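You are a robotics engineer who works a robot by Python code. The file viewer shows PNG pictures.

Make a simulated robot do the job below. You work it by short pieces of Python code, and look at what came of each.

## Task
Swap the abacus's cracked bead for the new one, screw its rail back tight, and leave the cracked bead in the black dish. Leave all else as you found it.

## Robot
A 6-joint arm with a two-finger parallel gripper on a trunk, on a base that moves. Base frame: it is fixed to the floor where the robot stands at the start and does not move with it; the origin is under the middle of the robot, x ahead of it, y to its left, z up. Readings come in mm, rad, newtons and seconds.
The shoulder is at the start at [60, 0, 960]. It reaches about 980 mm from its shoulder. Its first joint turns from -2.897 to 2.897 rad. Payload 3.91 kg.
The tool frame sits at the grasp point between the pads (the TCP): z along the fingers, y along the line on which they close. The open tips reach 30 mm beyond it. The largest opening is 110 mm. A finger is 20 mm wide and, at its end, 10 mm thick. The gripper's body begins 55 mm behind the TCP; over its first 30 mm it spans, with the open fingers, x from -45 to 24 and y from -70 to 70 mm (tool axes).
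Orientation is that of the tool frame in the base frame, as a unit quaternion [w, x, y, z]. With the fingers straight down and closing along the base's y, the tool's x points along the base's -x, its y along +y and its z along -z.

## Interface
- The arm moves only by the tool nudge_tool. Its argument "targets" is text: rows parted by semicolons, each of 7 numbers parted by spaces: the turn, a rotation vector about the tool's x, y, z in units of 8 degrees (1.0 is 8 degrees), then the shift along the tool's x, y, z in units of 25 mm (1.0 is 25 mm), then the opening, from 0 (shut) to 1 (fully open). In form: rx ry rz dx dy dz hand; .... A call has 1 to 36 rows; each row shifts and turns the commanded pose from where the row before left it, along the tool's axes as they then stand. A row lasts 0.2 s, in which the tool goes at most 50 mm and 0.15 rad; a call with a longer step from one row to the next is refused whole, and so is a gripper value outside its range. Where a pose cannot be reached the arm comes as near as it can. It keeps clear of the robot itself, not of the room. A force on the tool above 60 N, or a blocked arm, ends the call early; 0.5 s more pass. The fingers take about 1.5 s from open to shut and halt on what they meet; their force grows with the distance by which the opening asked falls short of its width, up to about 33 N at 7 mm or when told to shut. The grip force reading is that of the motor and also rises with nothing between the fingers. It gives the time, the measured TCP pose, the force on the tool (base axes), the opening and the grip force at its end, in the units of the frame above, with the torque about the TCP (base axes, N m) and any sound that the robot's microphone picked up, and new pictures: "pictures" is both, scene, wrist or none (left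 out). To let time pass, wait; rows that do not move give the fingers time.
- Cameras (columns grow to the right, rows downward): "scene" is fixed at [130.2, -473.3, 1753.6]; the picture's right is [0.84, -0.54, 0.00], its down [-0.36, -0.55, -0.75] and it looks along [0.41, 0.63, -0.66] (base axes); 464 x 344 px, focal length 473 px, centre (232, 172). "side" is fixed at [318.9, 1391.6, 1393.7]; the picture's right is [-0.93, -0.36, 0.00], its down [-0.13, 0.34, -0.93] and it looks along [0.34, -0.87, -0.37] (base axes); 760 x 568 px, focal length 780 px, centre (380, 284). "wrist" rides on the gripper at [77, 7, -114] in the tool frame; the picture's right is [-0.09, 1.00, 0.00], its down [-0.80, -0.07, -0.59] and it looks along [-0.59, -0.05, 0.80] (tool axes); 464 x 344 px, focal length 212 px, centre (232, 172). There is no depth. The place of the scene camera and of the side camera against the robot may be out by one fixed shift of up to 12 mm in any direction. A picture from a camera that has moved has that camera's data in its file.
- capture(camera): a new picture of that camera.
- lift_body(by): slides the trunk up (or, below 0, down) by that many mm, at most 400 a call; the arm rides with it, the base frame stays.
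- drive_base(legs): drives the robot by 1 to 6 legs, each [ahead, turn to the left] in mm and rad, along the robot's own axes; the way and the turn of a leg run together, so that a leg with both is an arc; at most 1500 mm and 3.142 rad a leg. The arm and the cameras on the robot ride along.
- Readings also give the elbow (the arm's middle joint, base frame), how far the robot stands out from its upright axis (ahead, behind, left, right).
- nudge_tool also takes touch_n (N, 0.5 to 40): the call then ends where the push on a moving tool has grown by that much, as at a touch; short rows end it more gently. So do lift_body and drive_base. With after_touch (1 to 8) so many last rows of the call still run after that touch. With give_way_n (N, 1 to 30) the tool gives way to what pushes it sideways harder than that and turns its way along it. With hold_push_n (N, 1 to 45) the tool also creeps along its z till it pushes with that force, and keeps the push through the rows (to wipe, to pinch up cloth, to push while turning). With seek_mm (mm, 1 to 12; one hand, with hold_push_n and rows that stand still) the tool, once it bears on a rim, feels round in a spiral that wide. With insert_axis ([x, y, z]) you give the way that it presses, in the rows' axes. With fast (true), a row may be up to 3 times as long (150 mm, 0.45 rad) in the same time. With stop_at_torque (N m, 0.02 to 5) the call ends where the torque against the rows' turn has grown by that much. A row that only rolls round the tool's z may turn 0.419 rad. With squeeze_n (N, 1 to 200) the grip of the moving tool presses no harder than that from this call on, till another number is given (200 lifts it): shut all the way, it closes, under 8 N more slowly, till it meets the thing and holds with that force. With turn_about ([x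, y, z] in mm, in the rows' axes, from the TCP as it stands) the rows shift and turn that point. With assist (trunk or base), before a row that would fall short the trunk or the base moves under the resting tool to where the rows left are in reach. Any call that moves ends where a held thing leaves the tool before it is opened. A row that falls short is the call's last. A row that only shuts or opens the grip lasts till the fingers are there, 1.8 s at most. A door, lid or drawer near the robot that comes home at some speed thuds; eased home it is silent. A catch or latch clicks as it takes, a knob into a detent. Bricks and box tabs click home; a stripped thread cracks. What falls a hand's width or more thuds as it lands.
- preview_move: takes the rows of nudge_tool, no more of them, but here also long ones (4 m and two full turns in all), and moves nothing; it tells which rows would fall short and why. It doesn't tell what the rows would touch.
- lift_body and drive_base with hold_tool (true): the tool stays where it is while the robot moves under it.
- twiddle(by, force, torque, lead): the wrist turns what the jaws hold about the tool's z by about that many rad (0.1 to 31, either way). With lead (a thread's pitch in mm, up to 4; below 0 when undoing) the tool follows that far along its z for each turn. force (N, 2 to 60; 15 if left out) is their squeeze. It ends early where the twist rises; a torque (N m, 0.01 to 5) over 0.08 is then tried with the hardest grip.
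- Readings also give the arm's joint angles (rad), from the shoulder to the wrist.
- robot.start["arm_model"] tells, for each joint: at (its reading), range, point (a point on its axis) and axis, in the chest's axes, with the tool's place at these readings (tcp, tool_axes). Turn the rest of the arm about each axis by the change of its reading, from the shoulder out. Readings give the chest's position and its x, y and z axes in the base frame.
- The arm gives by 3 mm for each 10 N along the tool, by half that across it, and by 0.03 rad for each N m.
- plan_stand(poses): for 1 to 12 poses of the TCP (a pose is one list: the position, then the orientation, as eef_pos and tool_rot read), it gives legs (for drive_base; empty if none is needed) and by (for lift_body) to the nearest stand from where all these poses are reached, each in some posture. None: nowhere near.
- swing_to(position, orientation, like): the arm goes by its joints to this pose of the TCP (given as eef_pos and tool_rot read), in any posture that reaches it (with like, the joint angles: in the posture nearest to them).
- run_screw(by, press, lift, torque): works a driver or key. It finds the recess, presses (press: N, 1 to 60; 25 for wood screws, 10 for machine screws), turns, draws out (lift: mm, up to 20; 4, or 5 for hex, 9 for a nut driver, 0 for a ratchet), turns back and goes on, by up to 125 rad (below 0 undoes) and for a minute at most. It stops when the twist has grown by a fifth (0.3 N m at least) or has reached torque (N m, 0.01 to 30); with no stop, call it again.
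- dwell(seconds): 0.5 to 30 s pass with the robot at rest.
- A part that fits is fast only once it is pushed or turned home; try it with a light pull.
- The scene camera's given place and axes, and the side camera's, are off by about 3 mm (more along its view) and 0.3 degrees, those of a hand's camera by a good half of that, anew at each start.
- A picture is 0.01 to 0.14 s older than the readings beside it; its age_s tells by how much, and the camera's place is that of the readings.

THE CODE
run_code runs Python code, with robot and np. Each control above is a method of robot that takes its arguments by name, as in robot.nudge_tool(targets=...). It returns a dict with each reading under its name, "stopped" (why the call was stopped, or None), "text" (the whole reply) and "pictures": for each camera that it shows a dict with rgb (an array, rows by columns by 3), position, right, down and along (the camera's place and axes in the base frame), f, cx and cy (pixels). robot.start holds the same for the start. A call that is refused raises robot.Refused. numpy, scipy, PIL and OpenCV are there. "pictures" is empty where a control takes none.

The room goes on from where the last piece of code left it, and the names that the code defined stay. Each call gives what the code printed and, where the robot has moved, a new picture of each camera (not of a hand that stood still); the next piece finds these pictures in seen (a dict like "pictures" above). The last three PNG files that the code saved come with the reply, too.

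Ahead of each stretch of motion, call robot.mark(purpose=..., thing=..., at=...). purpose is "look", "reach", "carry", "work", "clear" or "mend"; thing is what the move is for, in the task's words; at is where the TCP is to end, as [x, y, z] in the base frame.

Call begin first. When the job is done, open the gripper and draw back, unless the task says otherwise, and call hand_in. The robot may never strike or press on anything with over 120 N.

Request:
begin()

```text
The code runs in /workdir/runs/start0.
time: 0.0
eef_pos: [325.8, 279.4, 1051.6]
tool_rot: [0.0, -0.001, 1.0, 0.0]
contact_force: [0.4, -0.2, -0.3]
ft_torque: [0.0, 0.01, 0.0]
opening: 110.0
grasp_force: 0.1
joint angles: [-0.812, -0.023, 0.0, 1.977, 0.0, 1.187, 0.812]
elbow: [79.7, 22.5, 1360.7]
trunk travel left (down, up): [-385.0, 225.0]
robot x, y, heading: [0.5, -0.6, 0.002]
stands out: [381.0, 260.0, 350.0, 263.0]
chest position: [0.1, -1.1, 960.9]
chest axes: [[1.0, 0.0, 0.0], [0.0, 1.0, 0.0], [0.0, 0.0, 1.0]]
at 0 s; pictures: scene, wrist, side
```

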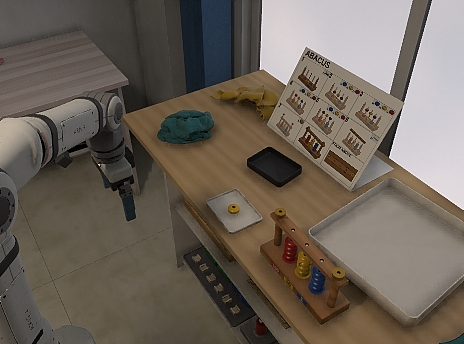

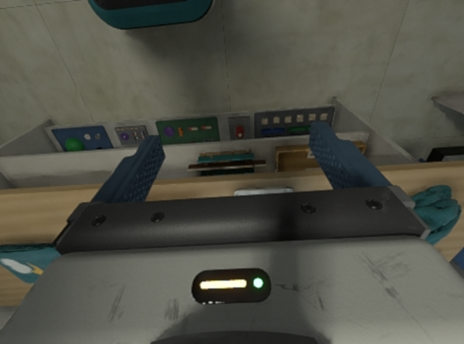

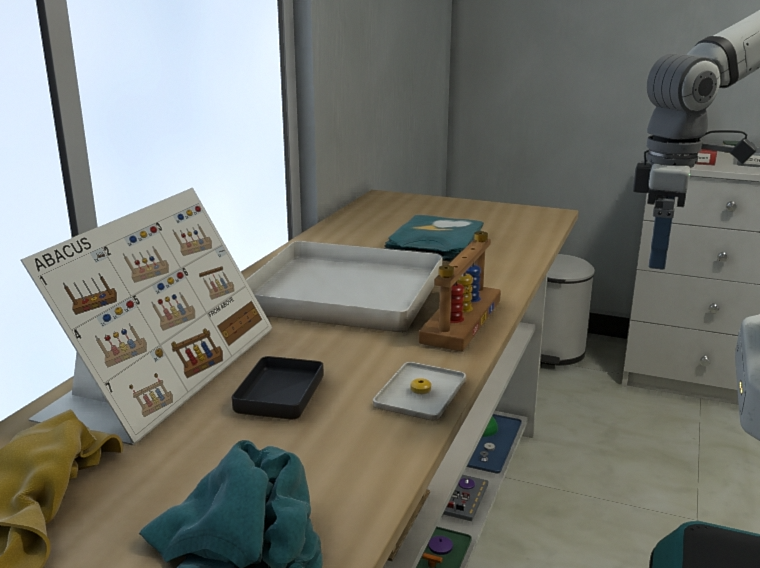

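```python
from PIL import Image
import cv2, os
S=robot.start
print(S.keys())
print(S['arm_model'])
for k,p in S['pictures'].items():
    print(k,{a:(b if a!='rgb' else b.shape) for a,b in p.items()})
def crop(p,box,s,name):
    im=Image.fromarray(np.asarray(p['rgb']).astype(np.uint8)).crop(box)
    im=im.resize((im.width*s,im.height*s),Image.BICUBIC); im.save(name)
P=S['pictures']
crop(P['scene'],(190,170,390,340),5,'a.png')
crop(P['side'],(360,210,530,430),5,'b.png')
crop(P['side'],(10,180,290,450),4,'c.png')
```

```text
dict_keys(['stopped', 'text', 'time', 'eef_pos', 'tool_rot', 'contact_force', 'ft_torque', 'opening', 'grasp_force', 'joint angles', 'elbow', 'trunk travel left (down, up)', 'robot x, y, heading', 'stands out', 'chest position', 'chest axes', 'pictures', 'arm_model'])
{'at': [-0.81088, -0.02304, 0.0, 1.97746, 0.0, 1.18717, 0.81088], 'range': [[-2.86234, 2.86234], [-1.46608, 2.05949], [0.0, 0.0], [0.03491, 2.56563], [-2.86234, 2.86234], [-2.00713, 2.00713], [-3.00197, 3.00197]], 'point': [[60.0, 0.0, -159.8], [60.0, 0.0, 0.2], [58.1, -2.1, 120.1], [79.7, 20.7, 400.9], [165.0, 110.5, 391.7], [325.8, 279.6, 297.5], [325.8, 279.6, 227.5]], 'axis': [[0.0, 0.0, -1.0], [-0.7249, 0.6889, 0.0], [0.0, 0.0, 0.0], [-0.7249, 0.6889, 0.0], [0.6389, 0.6722, -0.3742], [-0.7249, 0.6889, 0.0], [0.0001, 0.0001, -1.0]], 'slides': [False, False, False, False, False, False, False], 'tcp': [325.8, 279.6, 92.5], 'tool_axes': [[-1.0, 0.0, -0.0001], [0.0, 1.0, 0.0001], [0.0001, 0.0001, -1.0]]}
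scene {'position': array([ 130.2, -473.3, 1753.6]), 'right': array([ 0.8392, -0.5438,  0.    ]), 'down': array([-0.3582, -0.5528, -0.7524]), 'along': array([ 0.4091,  0.6314, -0.6587]), 'f': 472.6, 'cx': 232.0, 'cy': 172.0, 'age_s': 0.069, 'rgb': (344, 464, 3)}
wrist {'position': array([ 248.7,  286. , 1166.1]), 'right': array([8.720e-02, 9.962e-01, 7.000e-04]), 'down': array([ 0.8011, -0.0705,  0.5943]), 'along': array([ 0.5921, -0.0513, -0.8042]), 'f': 212.0, 'cx': 232.0, 'cy': 172.0, 'age_s': 0.08, 'rgb': (344, 464, 3)}
side {'position': array([ 318.9, 1391.6, 1393.7]), 'right': array([-0.9324, -0.3613,  0.    ]), 'down': array([-0.1323,  0.3414, -0.9305]), 'along': array([ 0.3362, -0.8677, -0.3662]), 'f': 780.3, 'cx': 380.0, 'cy': 284.0, 'age_s': 0.087, 'rgb': (568, 760, 3)}
at 0 s; pictures: a.png, b.png, c.png
```

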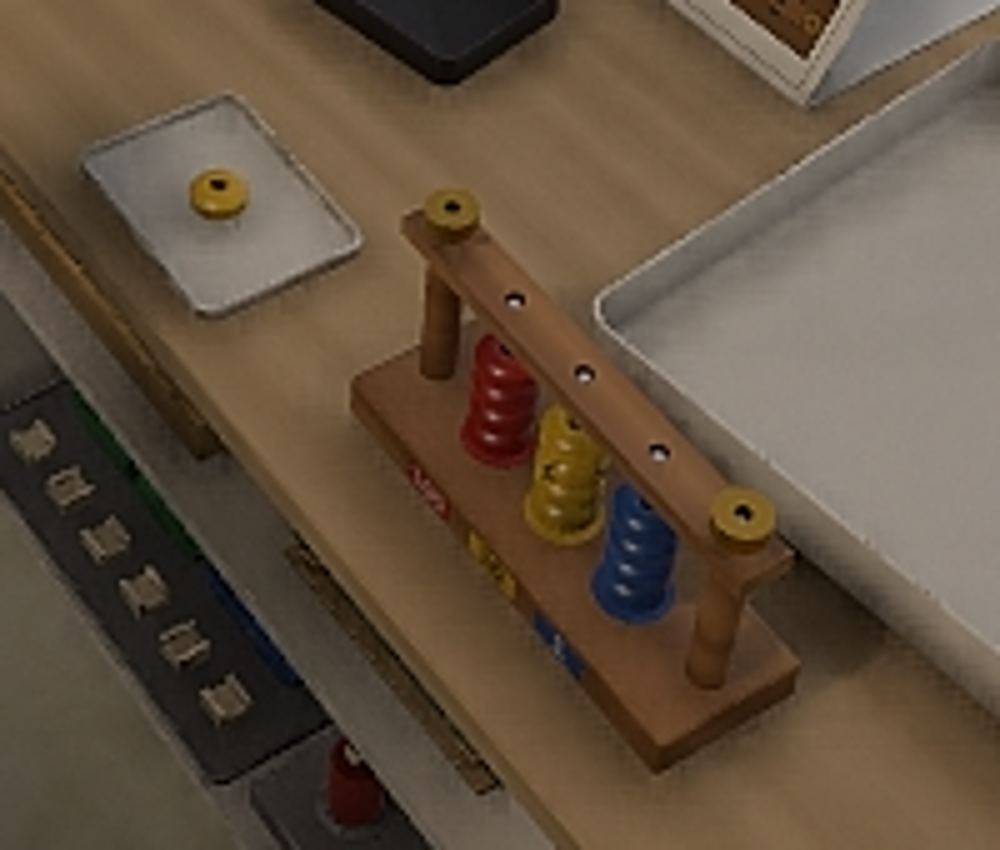

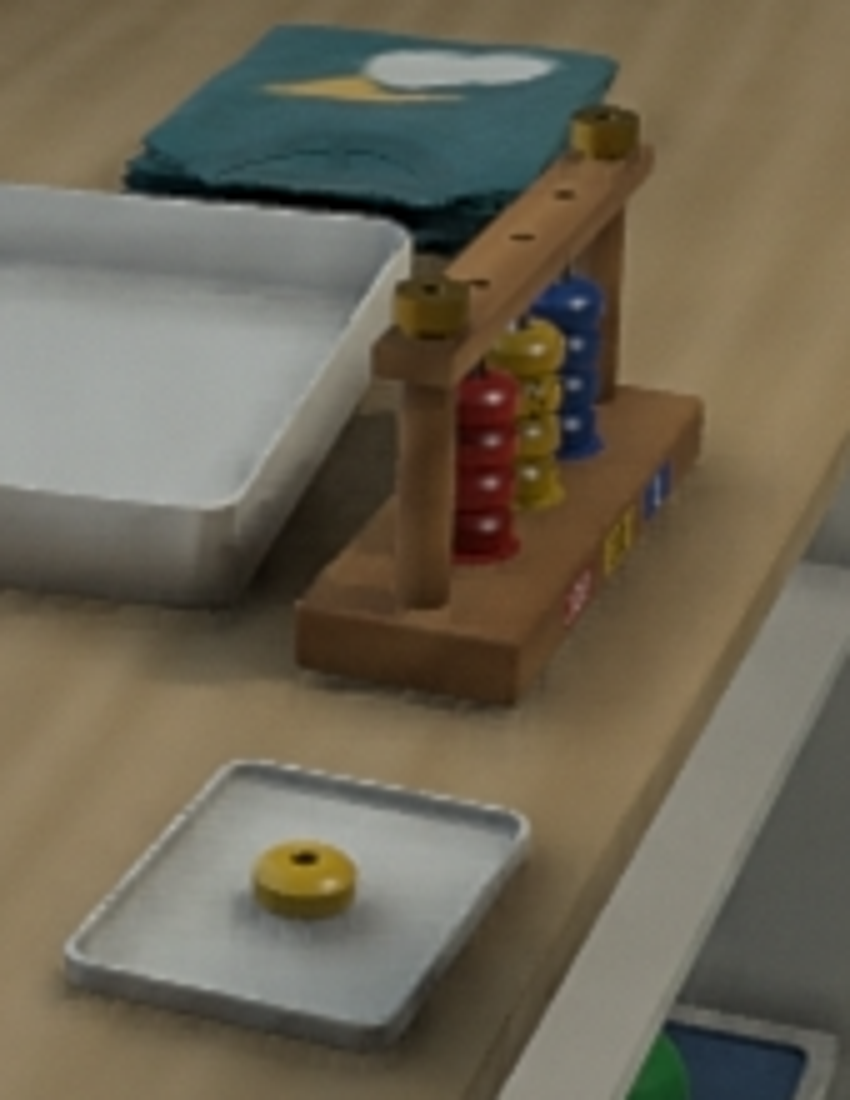

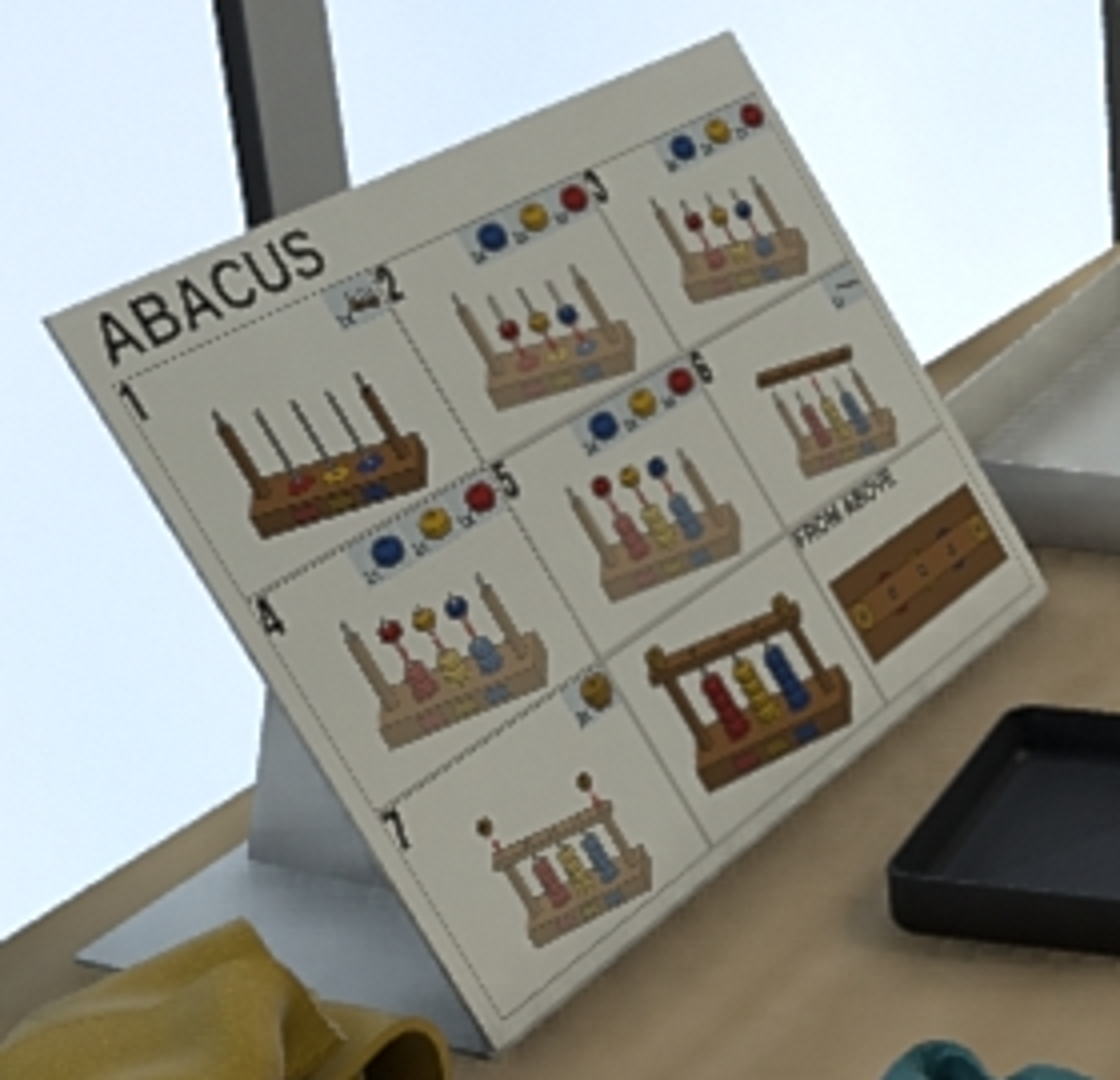

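```python
def avg(cam,n=8):
    ps=[robot.capture(camera=cam) for _ in range(n)]
    ps=[p['pictures'][cam] for p in ps]
    q=dict(ps[0]); q['rgb']=np.mean([np.asarray(p['rgb'],float) for p in ps],0)
    return q
r=robot.capture(camera='scene'); print(r.keys(), r['text'])
sc0=avg('scene',12); sd0=avg('side',12)
def crop(p,box,s,name,gain=1.0,grid=0,pts=None):
    a=np.clip(np.asarray(p['rgb'],float)*gain,0,255).astype(np.uint8)
    im=Image.fromarray(a).crop(box)
    im=im.resize((im.width*s,im.height*s),Image.LANCZOS)
    from PIL import ImageDraw
    d=ImageDraw.Draw(im)
    if grid:
        for x in range((box[0]//grid+1)*grid,box[2],grid):
            d.line([((x-box[0])*s,0),((x-box[0])*s,8)],fill=(0,255,0)); d.text(((x-box[0])*s+2,8),str(x),fill=(0,255,0))
        for y in range((box[1]//grid+1)*grid,box[3],grid):
            d.line([(0,(y-box[1])*s),(8,(y-box[1])*s)],fill=(0,255,0)); d.text((10,(y-box[1])*s-4),str(y),fill=(0,255,0))
    if pts is not None:
        for u,v in pts:
            x,y=(u-box[0])*s,(v-box[1])*s
            d.ellipse([x-1.5,y-1.5,x+1.5,y+1.5],fill=(0,255,255))
    im.save(name)
crop(sc0,(255,200,360,330),9,'a.png',1.5,10)
crop(sd0,(410,222,510,358),9,'b.png',1.5,10)
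print(robot.capture(camera='scene')['text'])
```

```text
dict_keys(['stopped', 'text', 'taken', 'pictures']) taken
taken
at 0 s; pictures: a.png, b.png
```

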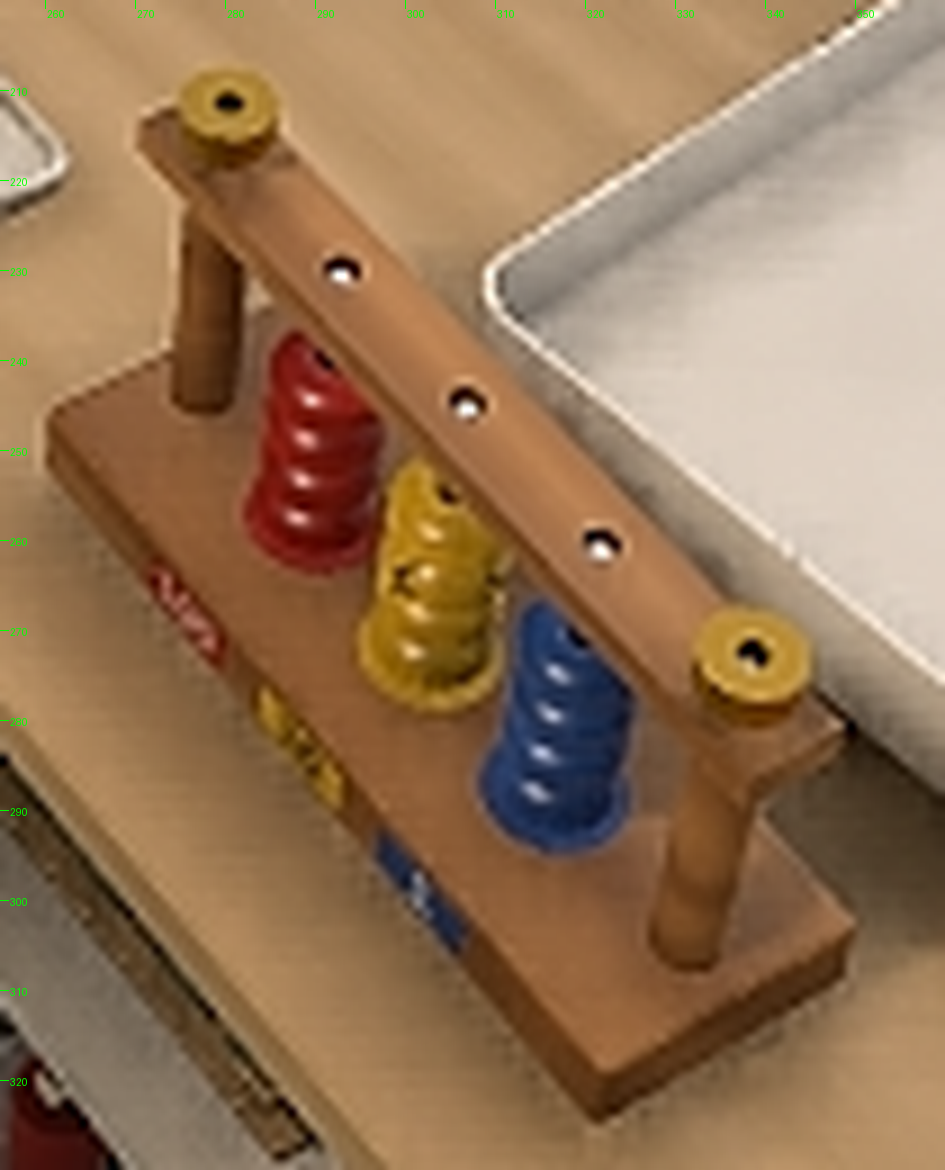

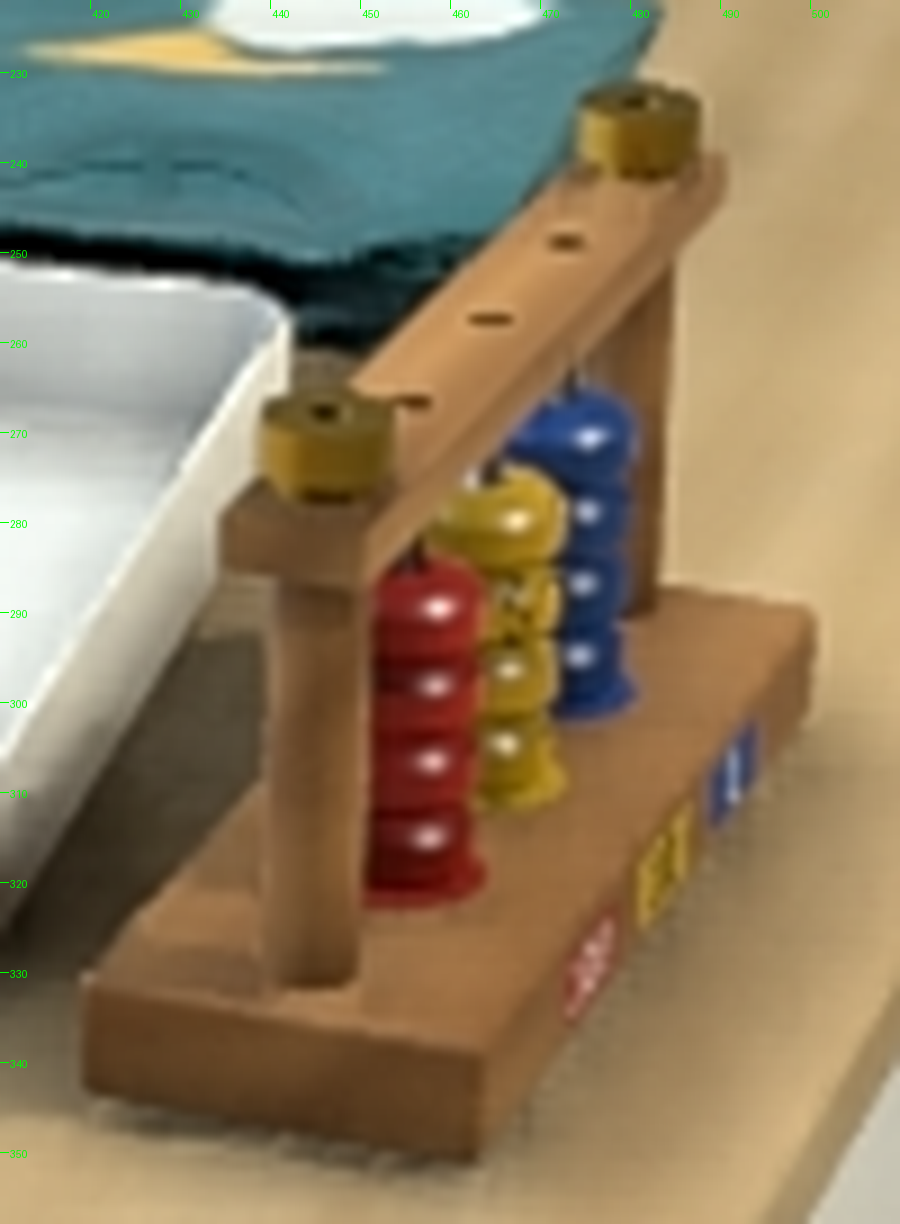

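```python
np.set_printoptions(precision=2,suppress=True,linewidth=150)
def ray(p,u,v):
    d=np.array(p['along'])+np.array(p['right'])*(u-p['cx'])/p['f']+np.array(p['down'])*(v-p['cy'])/p['f']
    return np.array(p['position'],float),d/np.linalg.norm(d)
def tri(*obs):
    A=np.zeros((3,3));b=np.zeros(3);rs=[]
    for p,(u,v) in obs:
        o,d=ray(p,u,v);M=np.eye(3)-np.outer(d,d);A+=M;b+=M@o;rs.append((o,M))
    x=np.linalg.solve(A,b)
    return x,[round(float(np.linalg.norm(M@(x-o))),2) for o,M in rs]
def proj(p,X):
    d=np.array(X,float)-p['position'];z=d@p['along']
    return np.stack([p['cx']+p['f']*(d@p['right'])/z,p['cy']+p['f']*(d@p['down'])/z],-1)
def onz(p,u,v,z):
    o,d=ray(p,u,v);return o+d*(z-o[2])/d[2]
a=lambda x,y:(255+x/9,200+y/9)
b=lambda x,y:(410+x/9,222+y/9)
pts={'nutL':(a(229,103),b(326,411)),'nutR':(a(752,654),b(639,102)),
'hR':(a(341,271),b(410,402)),'hY':(a(467,403),b(490,319)),'hB':(a(601,544),b(567,242)),
'baseTopNL':(a(47,416),b(483,1050)),'baseBotNL':(a(47,463),b(478,1163)),'baseTopNR':(a(606,1075),b(815,610)),'baseBotNR':(a(600,1122),b(808,705)),
'railNL':(a(139,123),b(368,532)),'railNR':(a(757,778),b(725,155)),
'newbead':((190+218/5,170+185/5),(360+305/5,210+858/5)),
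}
for k,(u,v) in pts.items(): print(k,*tri((sc0,u),(sd0,v)))
crop(sc0,(195,135,315,245),8,'a.png',1.5,10)
crop(sd0,(220,340,480,430),5,'b.png',1.5,10)
crop(sd0,(620,120,740,280),6,'c.png',1.5,10,pts=[proj(sd0,S['eef_pos']),proj(sd0,np.array(S['eef_pos'])+[0,55,-30]),proj(sd0,np.array(S['eef_pos'])+[0,-55,-30])])
```

```text
nutL [674.63 143.81 914.4 ] [2.78, 2.78]
nutR [667.37 -72.16 914.71] [2.08, 2.08]
hR [672.45  89.69 898.  ] [2.81, 2.81]
hY [670.81  35.57 898.41] [2.54, 2.54]
hB [668.9  -18.6  898.72] [2.1, 2.1]
baseTopNL [632.58 161.93 791.3 ] [2.87, 2.87]
baseBotNL [633.36 162.8  767.33] [1.76, 1.76]
baseTopNR [624.92 -90.97 792.24] [1.93, 1.93]
baseBotNR [625.87 -91.24 768.81] [1.23, 1.23]
railNL [659.65 163.27 898.05] [2.91, 2.91]
railNR [652.7  -92.42 898.5 ] [1.1, 1.1]
newbead [657.3  327.28 783.54] [3.32, 3.32]
at 0 s; pictures: a.png, b.png, c.png
```

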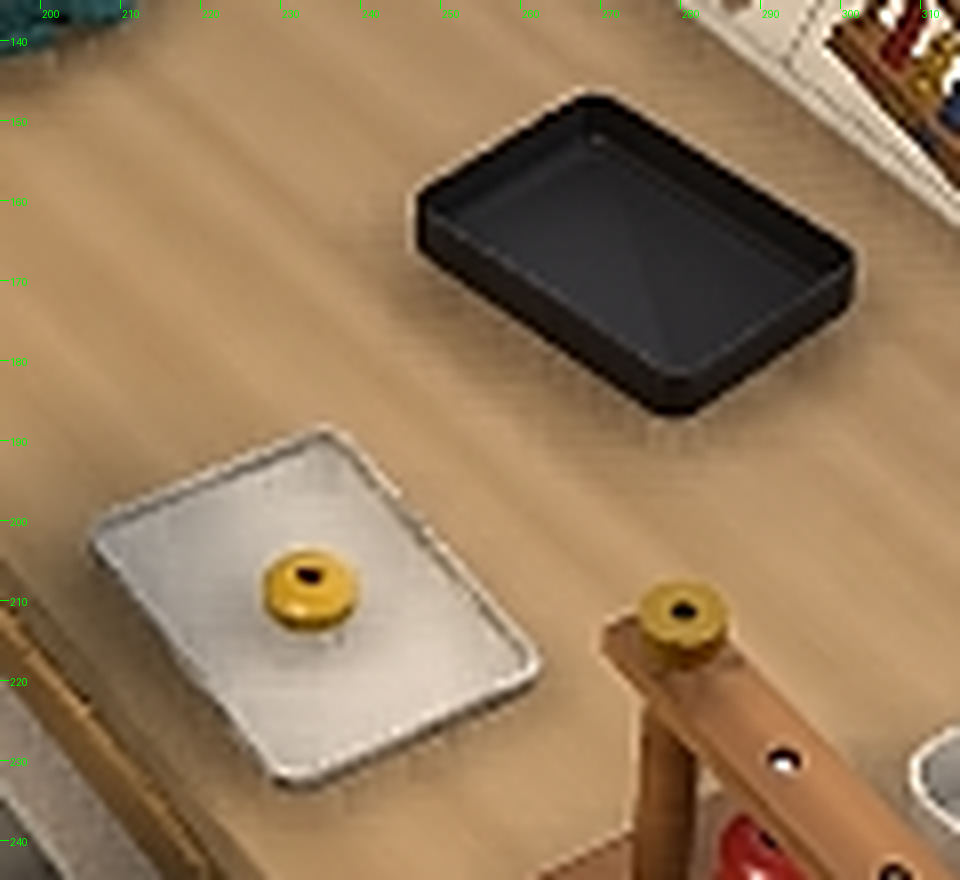

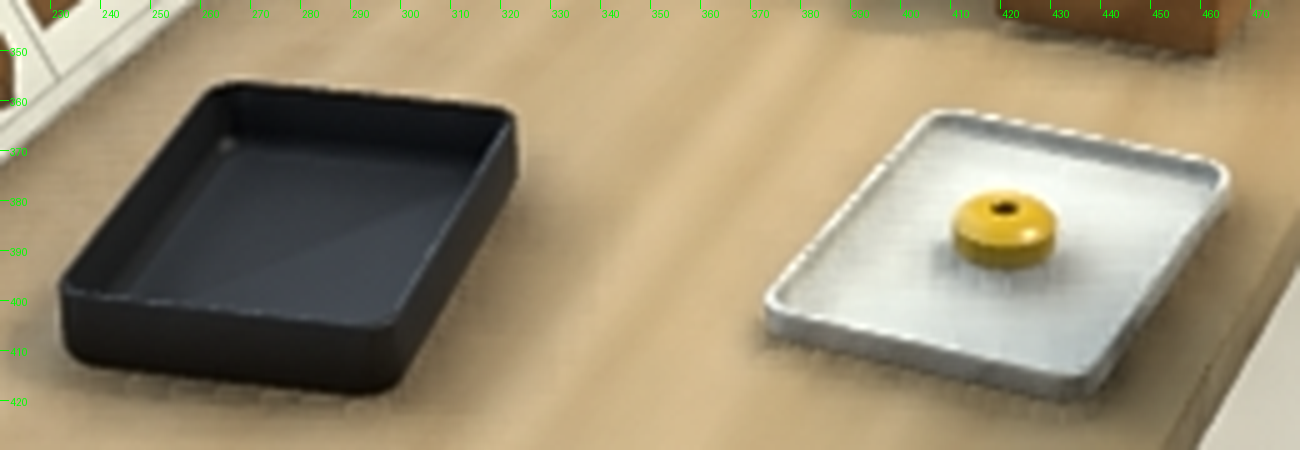

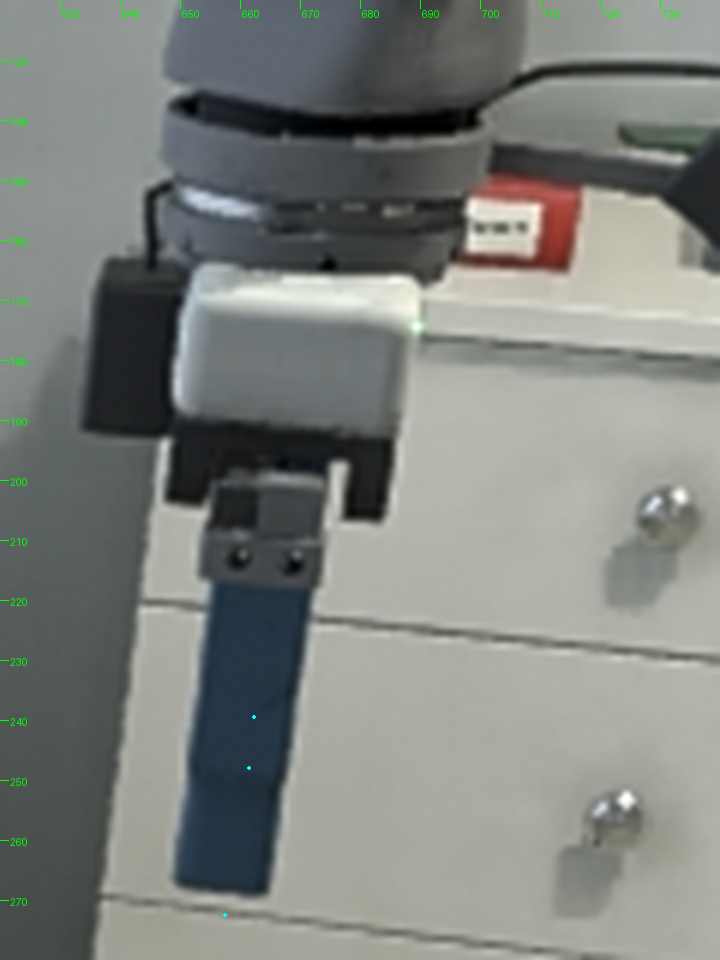

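```python
from scipy.spatial.transform import Rotation as Rot
def R_of(q): return Rot.from_quat([q[1],q[2],q[3],q[0]]).as_matrix()
def q_of(R):
    q=Rot.from_matrix(R).as_quat(); return [q[3],q[0],q[1],q[2]]
a=lambda x,y:(195+x/8,135+y/8)
b=lambda x,y:(220+x/5,340+y/5)
pts={'dishNL':(a(418,205),b(395,325)),'dishNR':(a(678,376),b(514,110)),'dishFR':(a(856,258),b(222,84)),'dishFL':(a(592,95),b(62,287)),
'trayNL':(a(92,535),b(1088,376)),'trayNR':(a(290,782),b(1226,167)),'trayFR':(a(540,660),b(935,112)),'trayFL':(a(328,427),b(768,302))}
for k,(u,v) in pts.items(): print(k,*tri((sc0,u),(sd0,v)))
print('big tray',tri((sc0,(309,232)),(sd0,(405,311))),tri((sc0,(414,319)),(sd0,(441,255))),tri((sc0,(391,178)),(sd0,(238,289))))
for uv in [(124,117),(200,213),(255,282),(297,330)]: print('edge',onz(sc0,*uv,767))
for uv in [(351,190),(267,125),(395,168)]: print('card',onz(sc0,*uv,767))
print('cardtop',tri((sc0,(306,47)),(sd0,(21,259))),tri((sc0,(404,102)),(sd0,(192,188))))
w0=avg('wrist',8)
R=R_of(S['tool_rot']);T=np.array(S['eef_pos'])
fp=[T+R@np.array([x,y,z]) for x in(-10,10) for y in(-55,55,-65,65) for z in(30,)]+[T+R@np.array([x,y,z]) for x in(-10,10) for y in(-55,55) for z in(0,-30)]
crop(w0,(80,110,200,220),8,'a.png',1.8,10,pts=proj(w0,fp))
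crop(w0,(280,110,400,220),8,'b.png',1.8,10,pts=proj(w0,fp))
crop(sc0,(90,140,170,230),10,'c.png',1.8,10,pts=proj(sc0,fp))
```

```text
dishNL [803.81 473.17 788.77] [3.02, 3.02]
dishNR [828.59 334.81 790.47] [3.33, 3.33]
dishFR [929.71 352.55 789.77] [3.58, 3.58]
dishFL [905.97 493.35 789.81] [5.07, 5.07]
trayNL [607.52 397.66 771.82] [2.75, 2.75]
trayNR [602.94 255.71 773.63] [3.15, 3.15]
trayFR [707.26 254.86 774.66] [2.56, 2.56]
trayFL [711.76 397.13 774.69] [3.72, 3.72]
big tray (array([759.64, 119.73, 808.45]), [2.02, 2.02]) (array([ 789.63, -208.3 ,  808.73]), [1.89, 1.89]) (array([1101.01,  149.49,  813.49]), [3.14, 3.14])
edge [577.62 943.2  767.  ]
edge [567.92 371.97 767.  ]
edge [563.93  90.23 767.  ]
edge [568.92 -70.32 767.  ]
card [1001.12  206.22  767.  ]
card [986.69 618.45 767.  ]
card [1191.27  205.05  767.  ]
cardtop (array([1141.49,  626.87, 1028.3 ]), [5.35, 5.35]) (array([1147.35,  209.21, 1030.51]), [1.73, 1.73])
at 0 s; pictures: a.png, b.png, c.png
```

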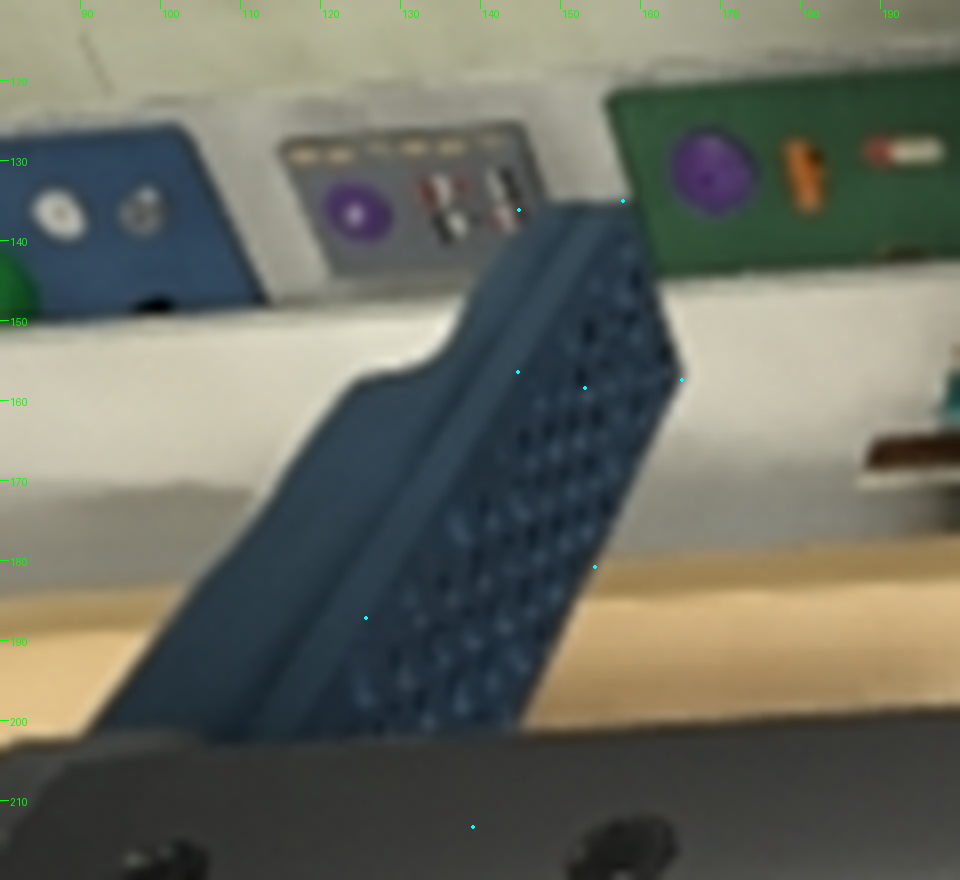

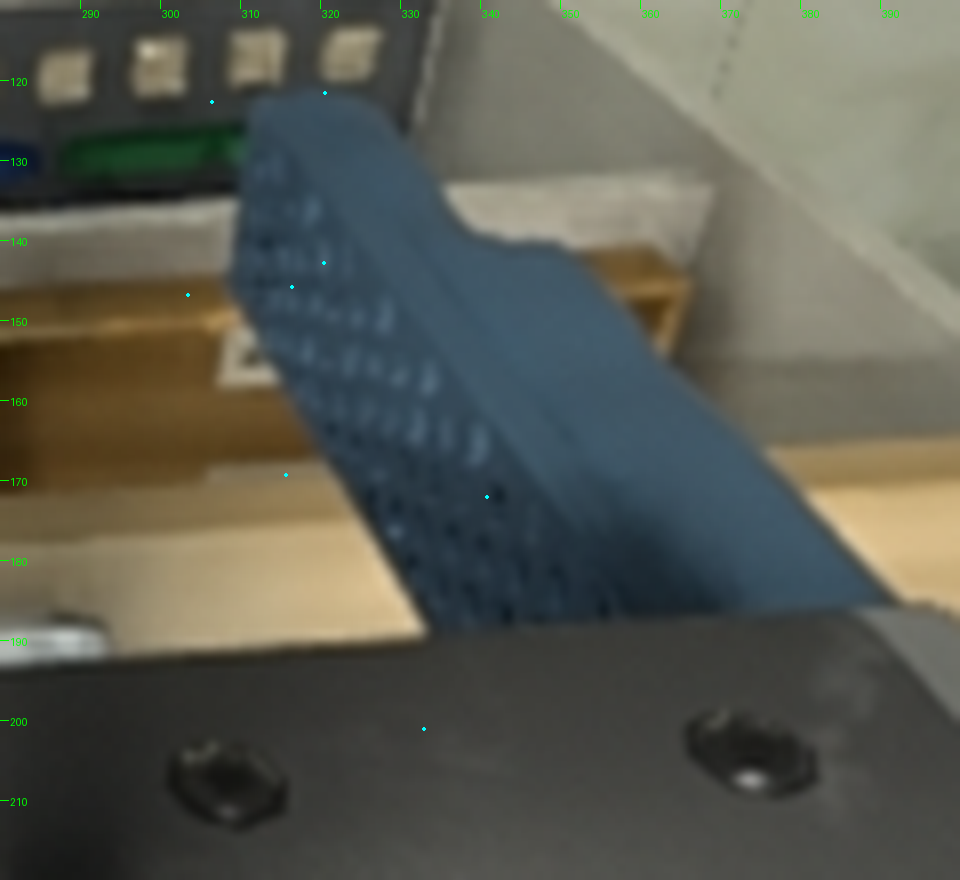

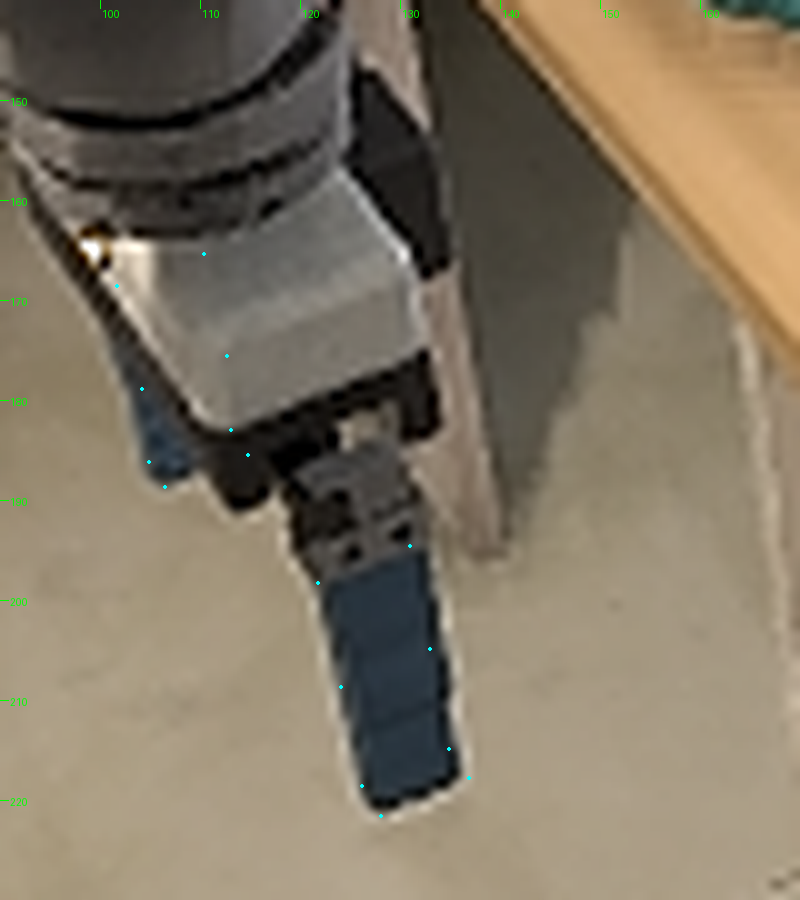

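```python
R0=np.diag([-1.,1,-1])
def Ry(yaw): return Rot.from_euler('z',yaw).as_matrix()@R0
poses=[[674,144,932]+q_of(Ry(0)),[667,-72,932]+q_of(Ry(0)),[671,36,960]+q_of(Ry(np.pi/2)),[860,400,805]+q_of(Ry(np.pi/2)),[657,327,800]+q_of(Ry(np.pi/2)),[860,-30,800]+q_of(Ry(np.pi/2)),[860,400,900]+q_of(Ry(np.pi/2))]
print(robot.plan_stand(poses=poses))
crop(w0,(0,0,464,344),3,'a.png',1.6)
```

```text
{'stopped': None, 'text': 'legs: [[0.0, 0.244], [309.2, 0.0], [0.0, -0.244]]\nby: 0.0', 'legs': [[0.0, 0.244], [309.2, 0.0], [0.0, -0.244]], 'by': 0.0, 'pictures': {}}
at 0 s; pictures: scene, wrist, side, a.png
```

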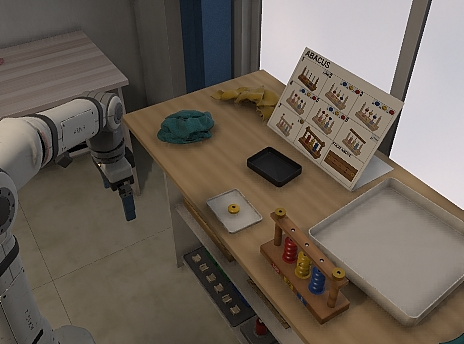

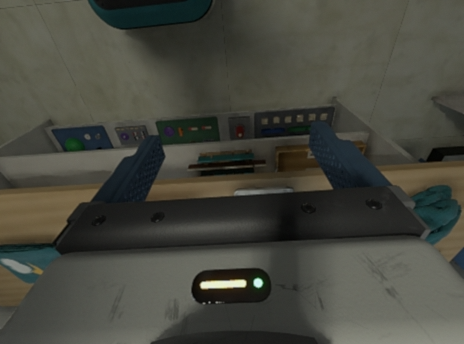

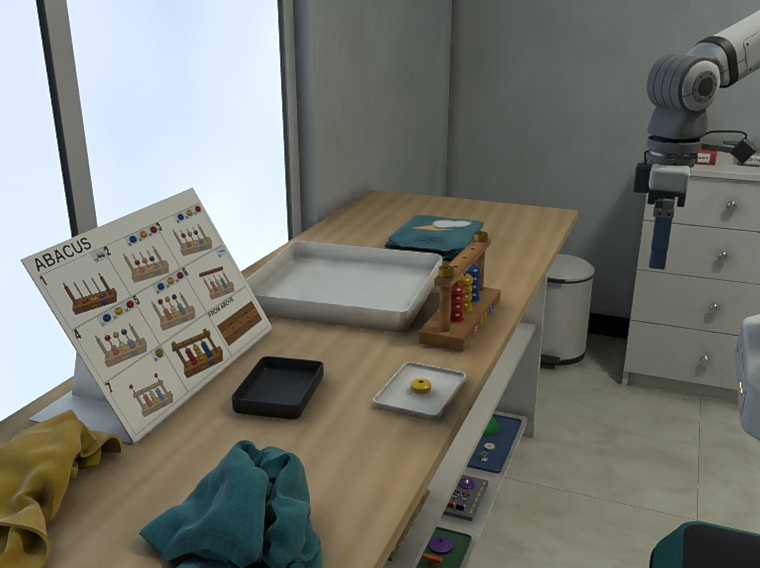

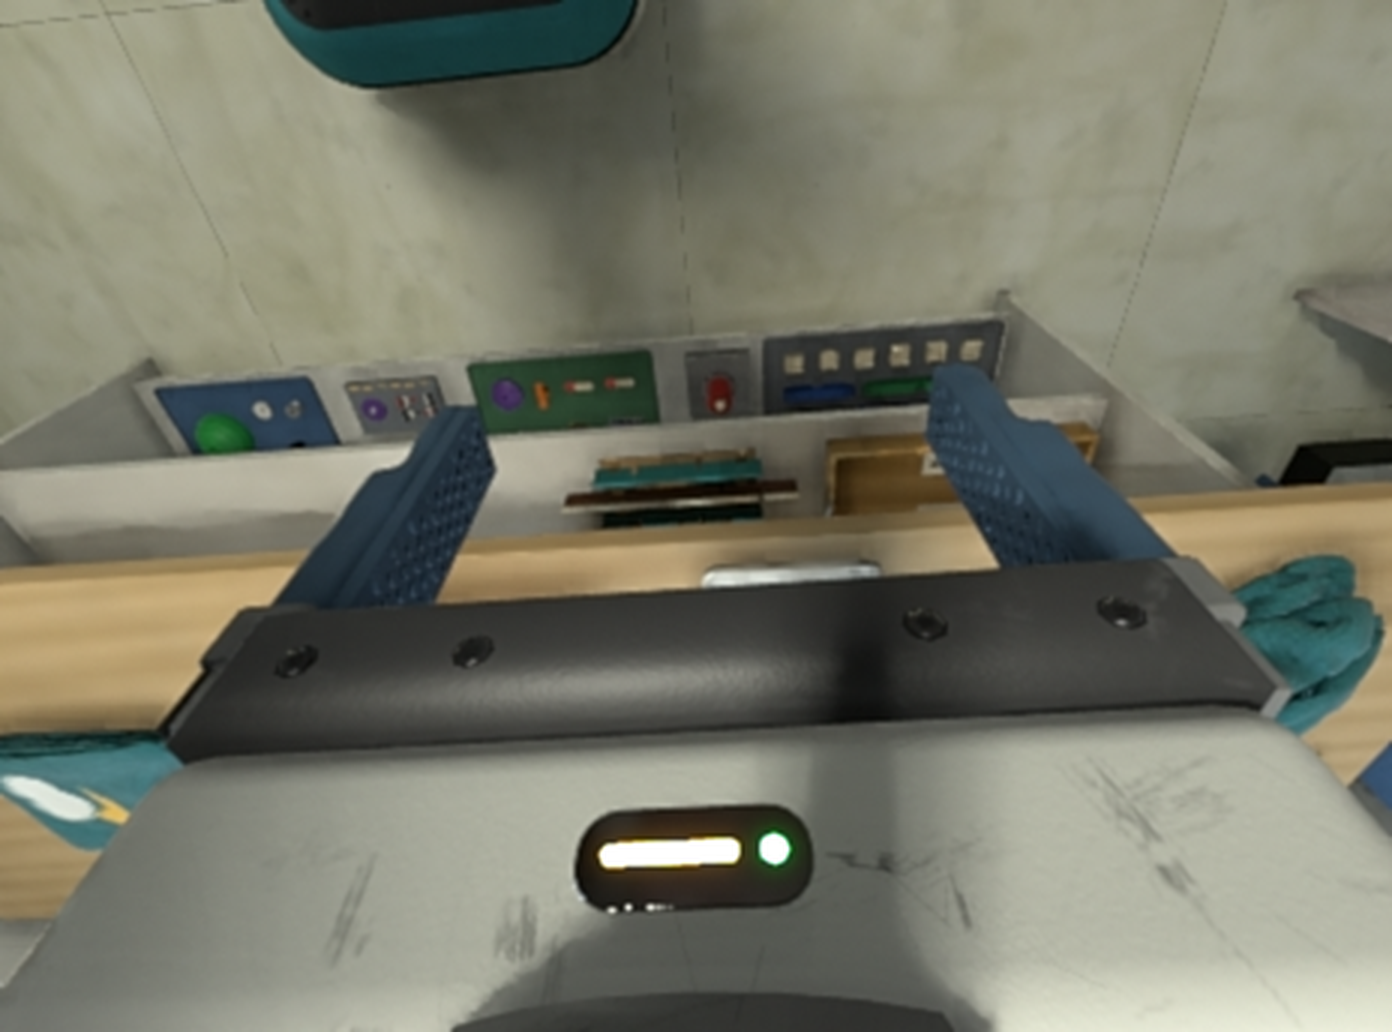

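```python
def row(p0,Ra,p1,Rb,op):
    rv=Rot.from_matrix(Ra.T@Rb).as_rotvec()/np.radians(8); d=Ra.T@(np.array(p1)-np.array(p0))/25
    return ' '.join('%.5f'%v for v in list(rv)+list(d)+[op/110])
for dx in (150,180,200,220):
    for tgt in ([865,410,805],[850,385,805],[850,385,900]):
        r=robot.preview_move(targets=row(T,R,np.array(tgt)-[dx,0,0],Ry(np.pi/2),110))
        print(dx,tgt,r['text'][:230])
for z in (0,100,200,300): print(z,onz(w0,130,29,z),onz(w0,190,22,z),onz(w0,211,2,z),onz(sd0,651,555,z),onz(sd0,690,522,z))
print(onz(w0,334,97,0),onz(w0,50,119,0),onz(sc0,178,267,0),onz(sd0,534,437,0))
```

```text
150 [865, 410, 805] every row is in reach
150 [850, 385, 805] every row is in reach
150 [850, 385, 900] every row is in reach
180 [865, 410, 805] every row is in reach
180 [850, 385, 805] every row is in reach
180 [850, 385, 900] every row is in reach
200 [865, 410, 805] every row is in reach
200 [850, 385, 805] every row is in reach
200 [850, 385, 900] every row is in reach
220 [865, 410, 805] every row is in reach
220 [850, 385, 805] every row is in reach
220 [850, 385, 900] every row is in reach
0 [ 258.16 -181.3     0.  ] [256.32  96.75   0.  ] [195.05 200.92   0.  ] [ 251.03 -376.62    0.  ] [ 158.99 -553.34    0.  ]
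100 [ 257.35 -141.22  100.  ] [255.67 112.98 100.  ] [199.65 208.22 100.  ] [ 255.9  -249.74  100.  ] [ 170.47 -413.79  100.  ]
200 [ 256.54 -101.15  200.  ] [255.02 129.21 200.  ] [204.25 215.52 200.  ] [ 260.77 -122.87  200.  ] [ 181.94 -274.24  200.  ]
300 [255.73 -61.08 300.  ] [254.36 145.44 300.  ] [208.85 222.81 300.  ] [265.64   4.   300.  ] [ 193.41 -134.68  300.  ]
[651.9  806.83   0.  ] [ 636.39 -801.24    0.  ] [652.44 787.68   0.  ] [ 639.58 -823.65    0.  ]
at 0 s; pictures: scene, wrist, side
```

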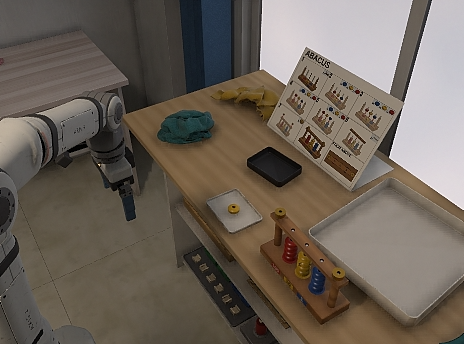

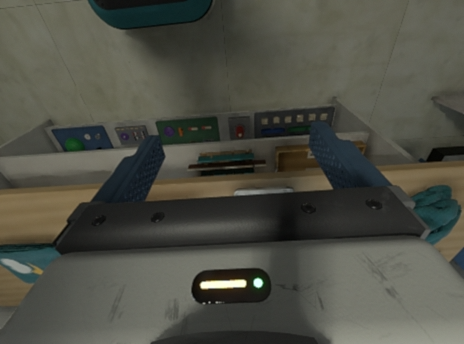

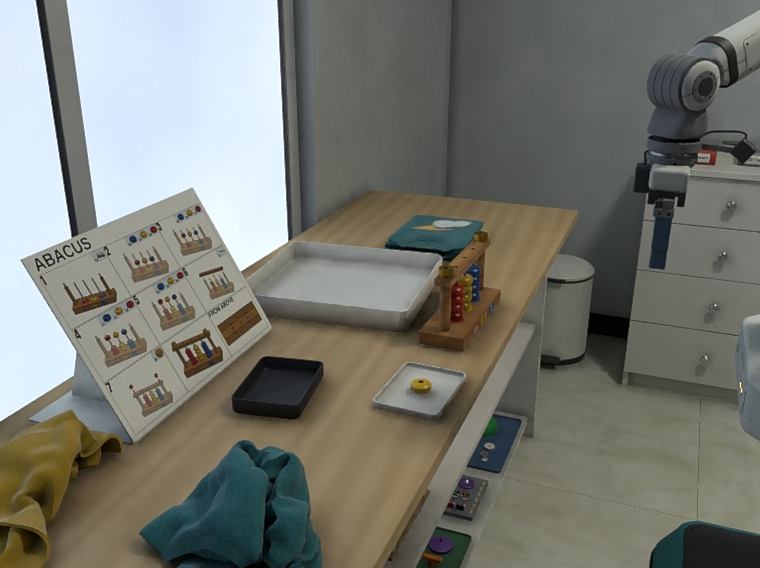

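```python
LOG=[]   # (tag, pos, R, opening, pictures)
st={'r':S}
def show(r):
    st['r']=r
    R=R_of(r['tool_rot']); rv=Rot.from_matrix(R@R0.T).as_euler('xyz')
    print('t',r['time'],'pos',r['eef_pos'],'rpy(deg)',np.degrees(rv),'F',r['contact_force'],'Tq',r['ft_torque'],'op',r['opening'],'gf',r['grasp_force'],'j6',r['joint angles'][-1],'stopped:',r['stopped'])
    known=('time','eef_pos','tool_rot','contact_force','ft_torque','opening','grasp_force','joint angles','elbow','trunk travel','robot x','stands out','chest')
    for l in r['text'].split('\n'):
        if not l.startswith(known): print('   >',l)
    return r
def cur(): return np.array(st['r']['eef_pos'],float),R_of(st['r']['tool_rot'])
def snap(tag,n=6,cams=('wrist','scene','side')):
    p,R=cur(); d={'tag':tag,'p':p,'R':R,'op':st['r']['opening'],'r':st['r']}
    for c in cams: d[c]=avg(c,n)
    LOG.append(d); return d
LOG.append({'tag':'start','p':T,'R':R,'op':110,'wrist':w0,'scene':sc0,'side':sd0,'r':S})
robot.mark(purpose='reach',thing='left nut of the abacus rail',at=[674,144,932])
r=show(robot.drive_base(legs=[[190,0]])); print(r['text'])
d=snap('drive')
crop(d['wrist'],(0,0,464,230),3,'a.png',1.5,20)
```

```text
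t 2.1 pos [513.6, 279.6, 1052.1] rpy(deg) [0.   0.   0.11] F [0.1, -0.8, -0.2] Tq [0.01, 0.01, 0.0] op 110.0 gf 0.1 j6 0.81 stopped: None
time: 2.1
eef_pos: [513.6, 279.6, 1052.1]
tool_rot: [0.0, -0.001, 1.0, 0.0]
contact_force: [0.1, -0.8, -0.2]
ft_torque: [0.01, 0.01, 0.0]
opening: 110.0
grasp_force: 0.1
joint angles: [-0.812, -0.023, 0.0, 1.977, 0.0, 1.187, 0.81]
elbow: [266.7, 19.4, 1362.1]
trunk travel left (down, up): [-385.0, 225.0]
robot x, y, heading: [187.3, -1.6, -0.005]
stands out: [381.0, 260.0, 350.0, 263.0]
chest position: [188.1, -0.1, 960.1]
chest axes: [[1.0, 0.0, 0.0002], [0.0, 1.0, 0.0], [-0.0002, 0.0, 1.0]]
at 2 s; pictures: scene, wrist, side, a.png
```

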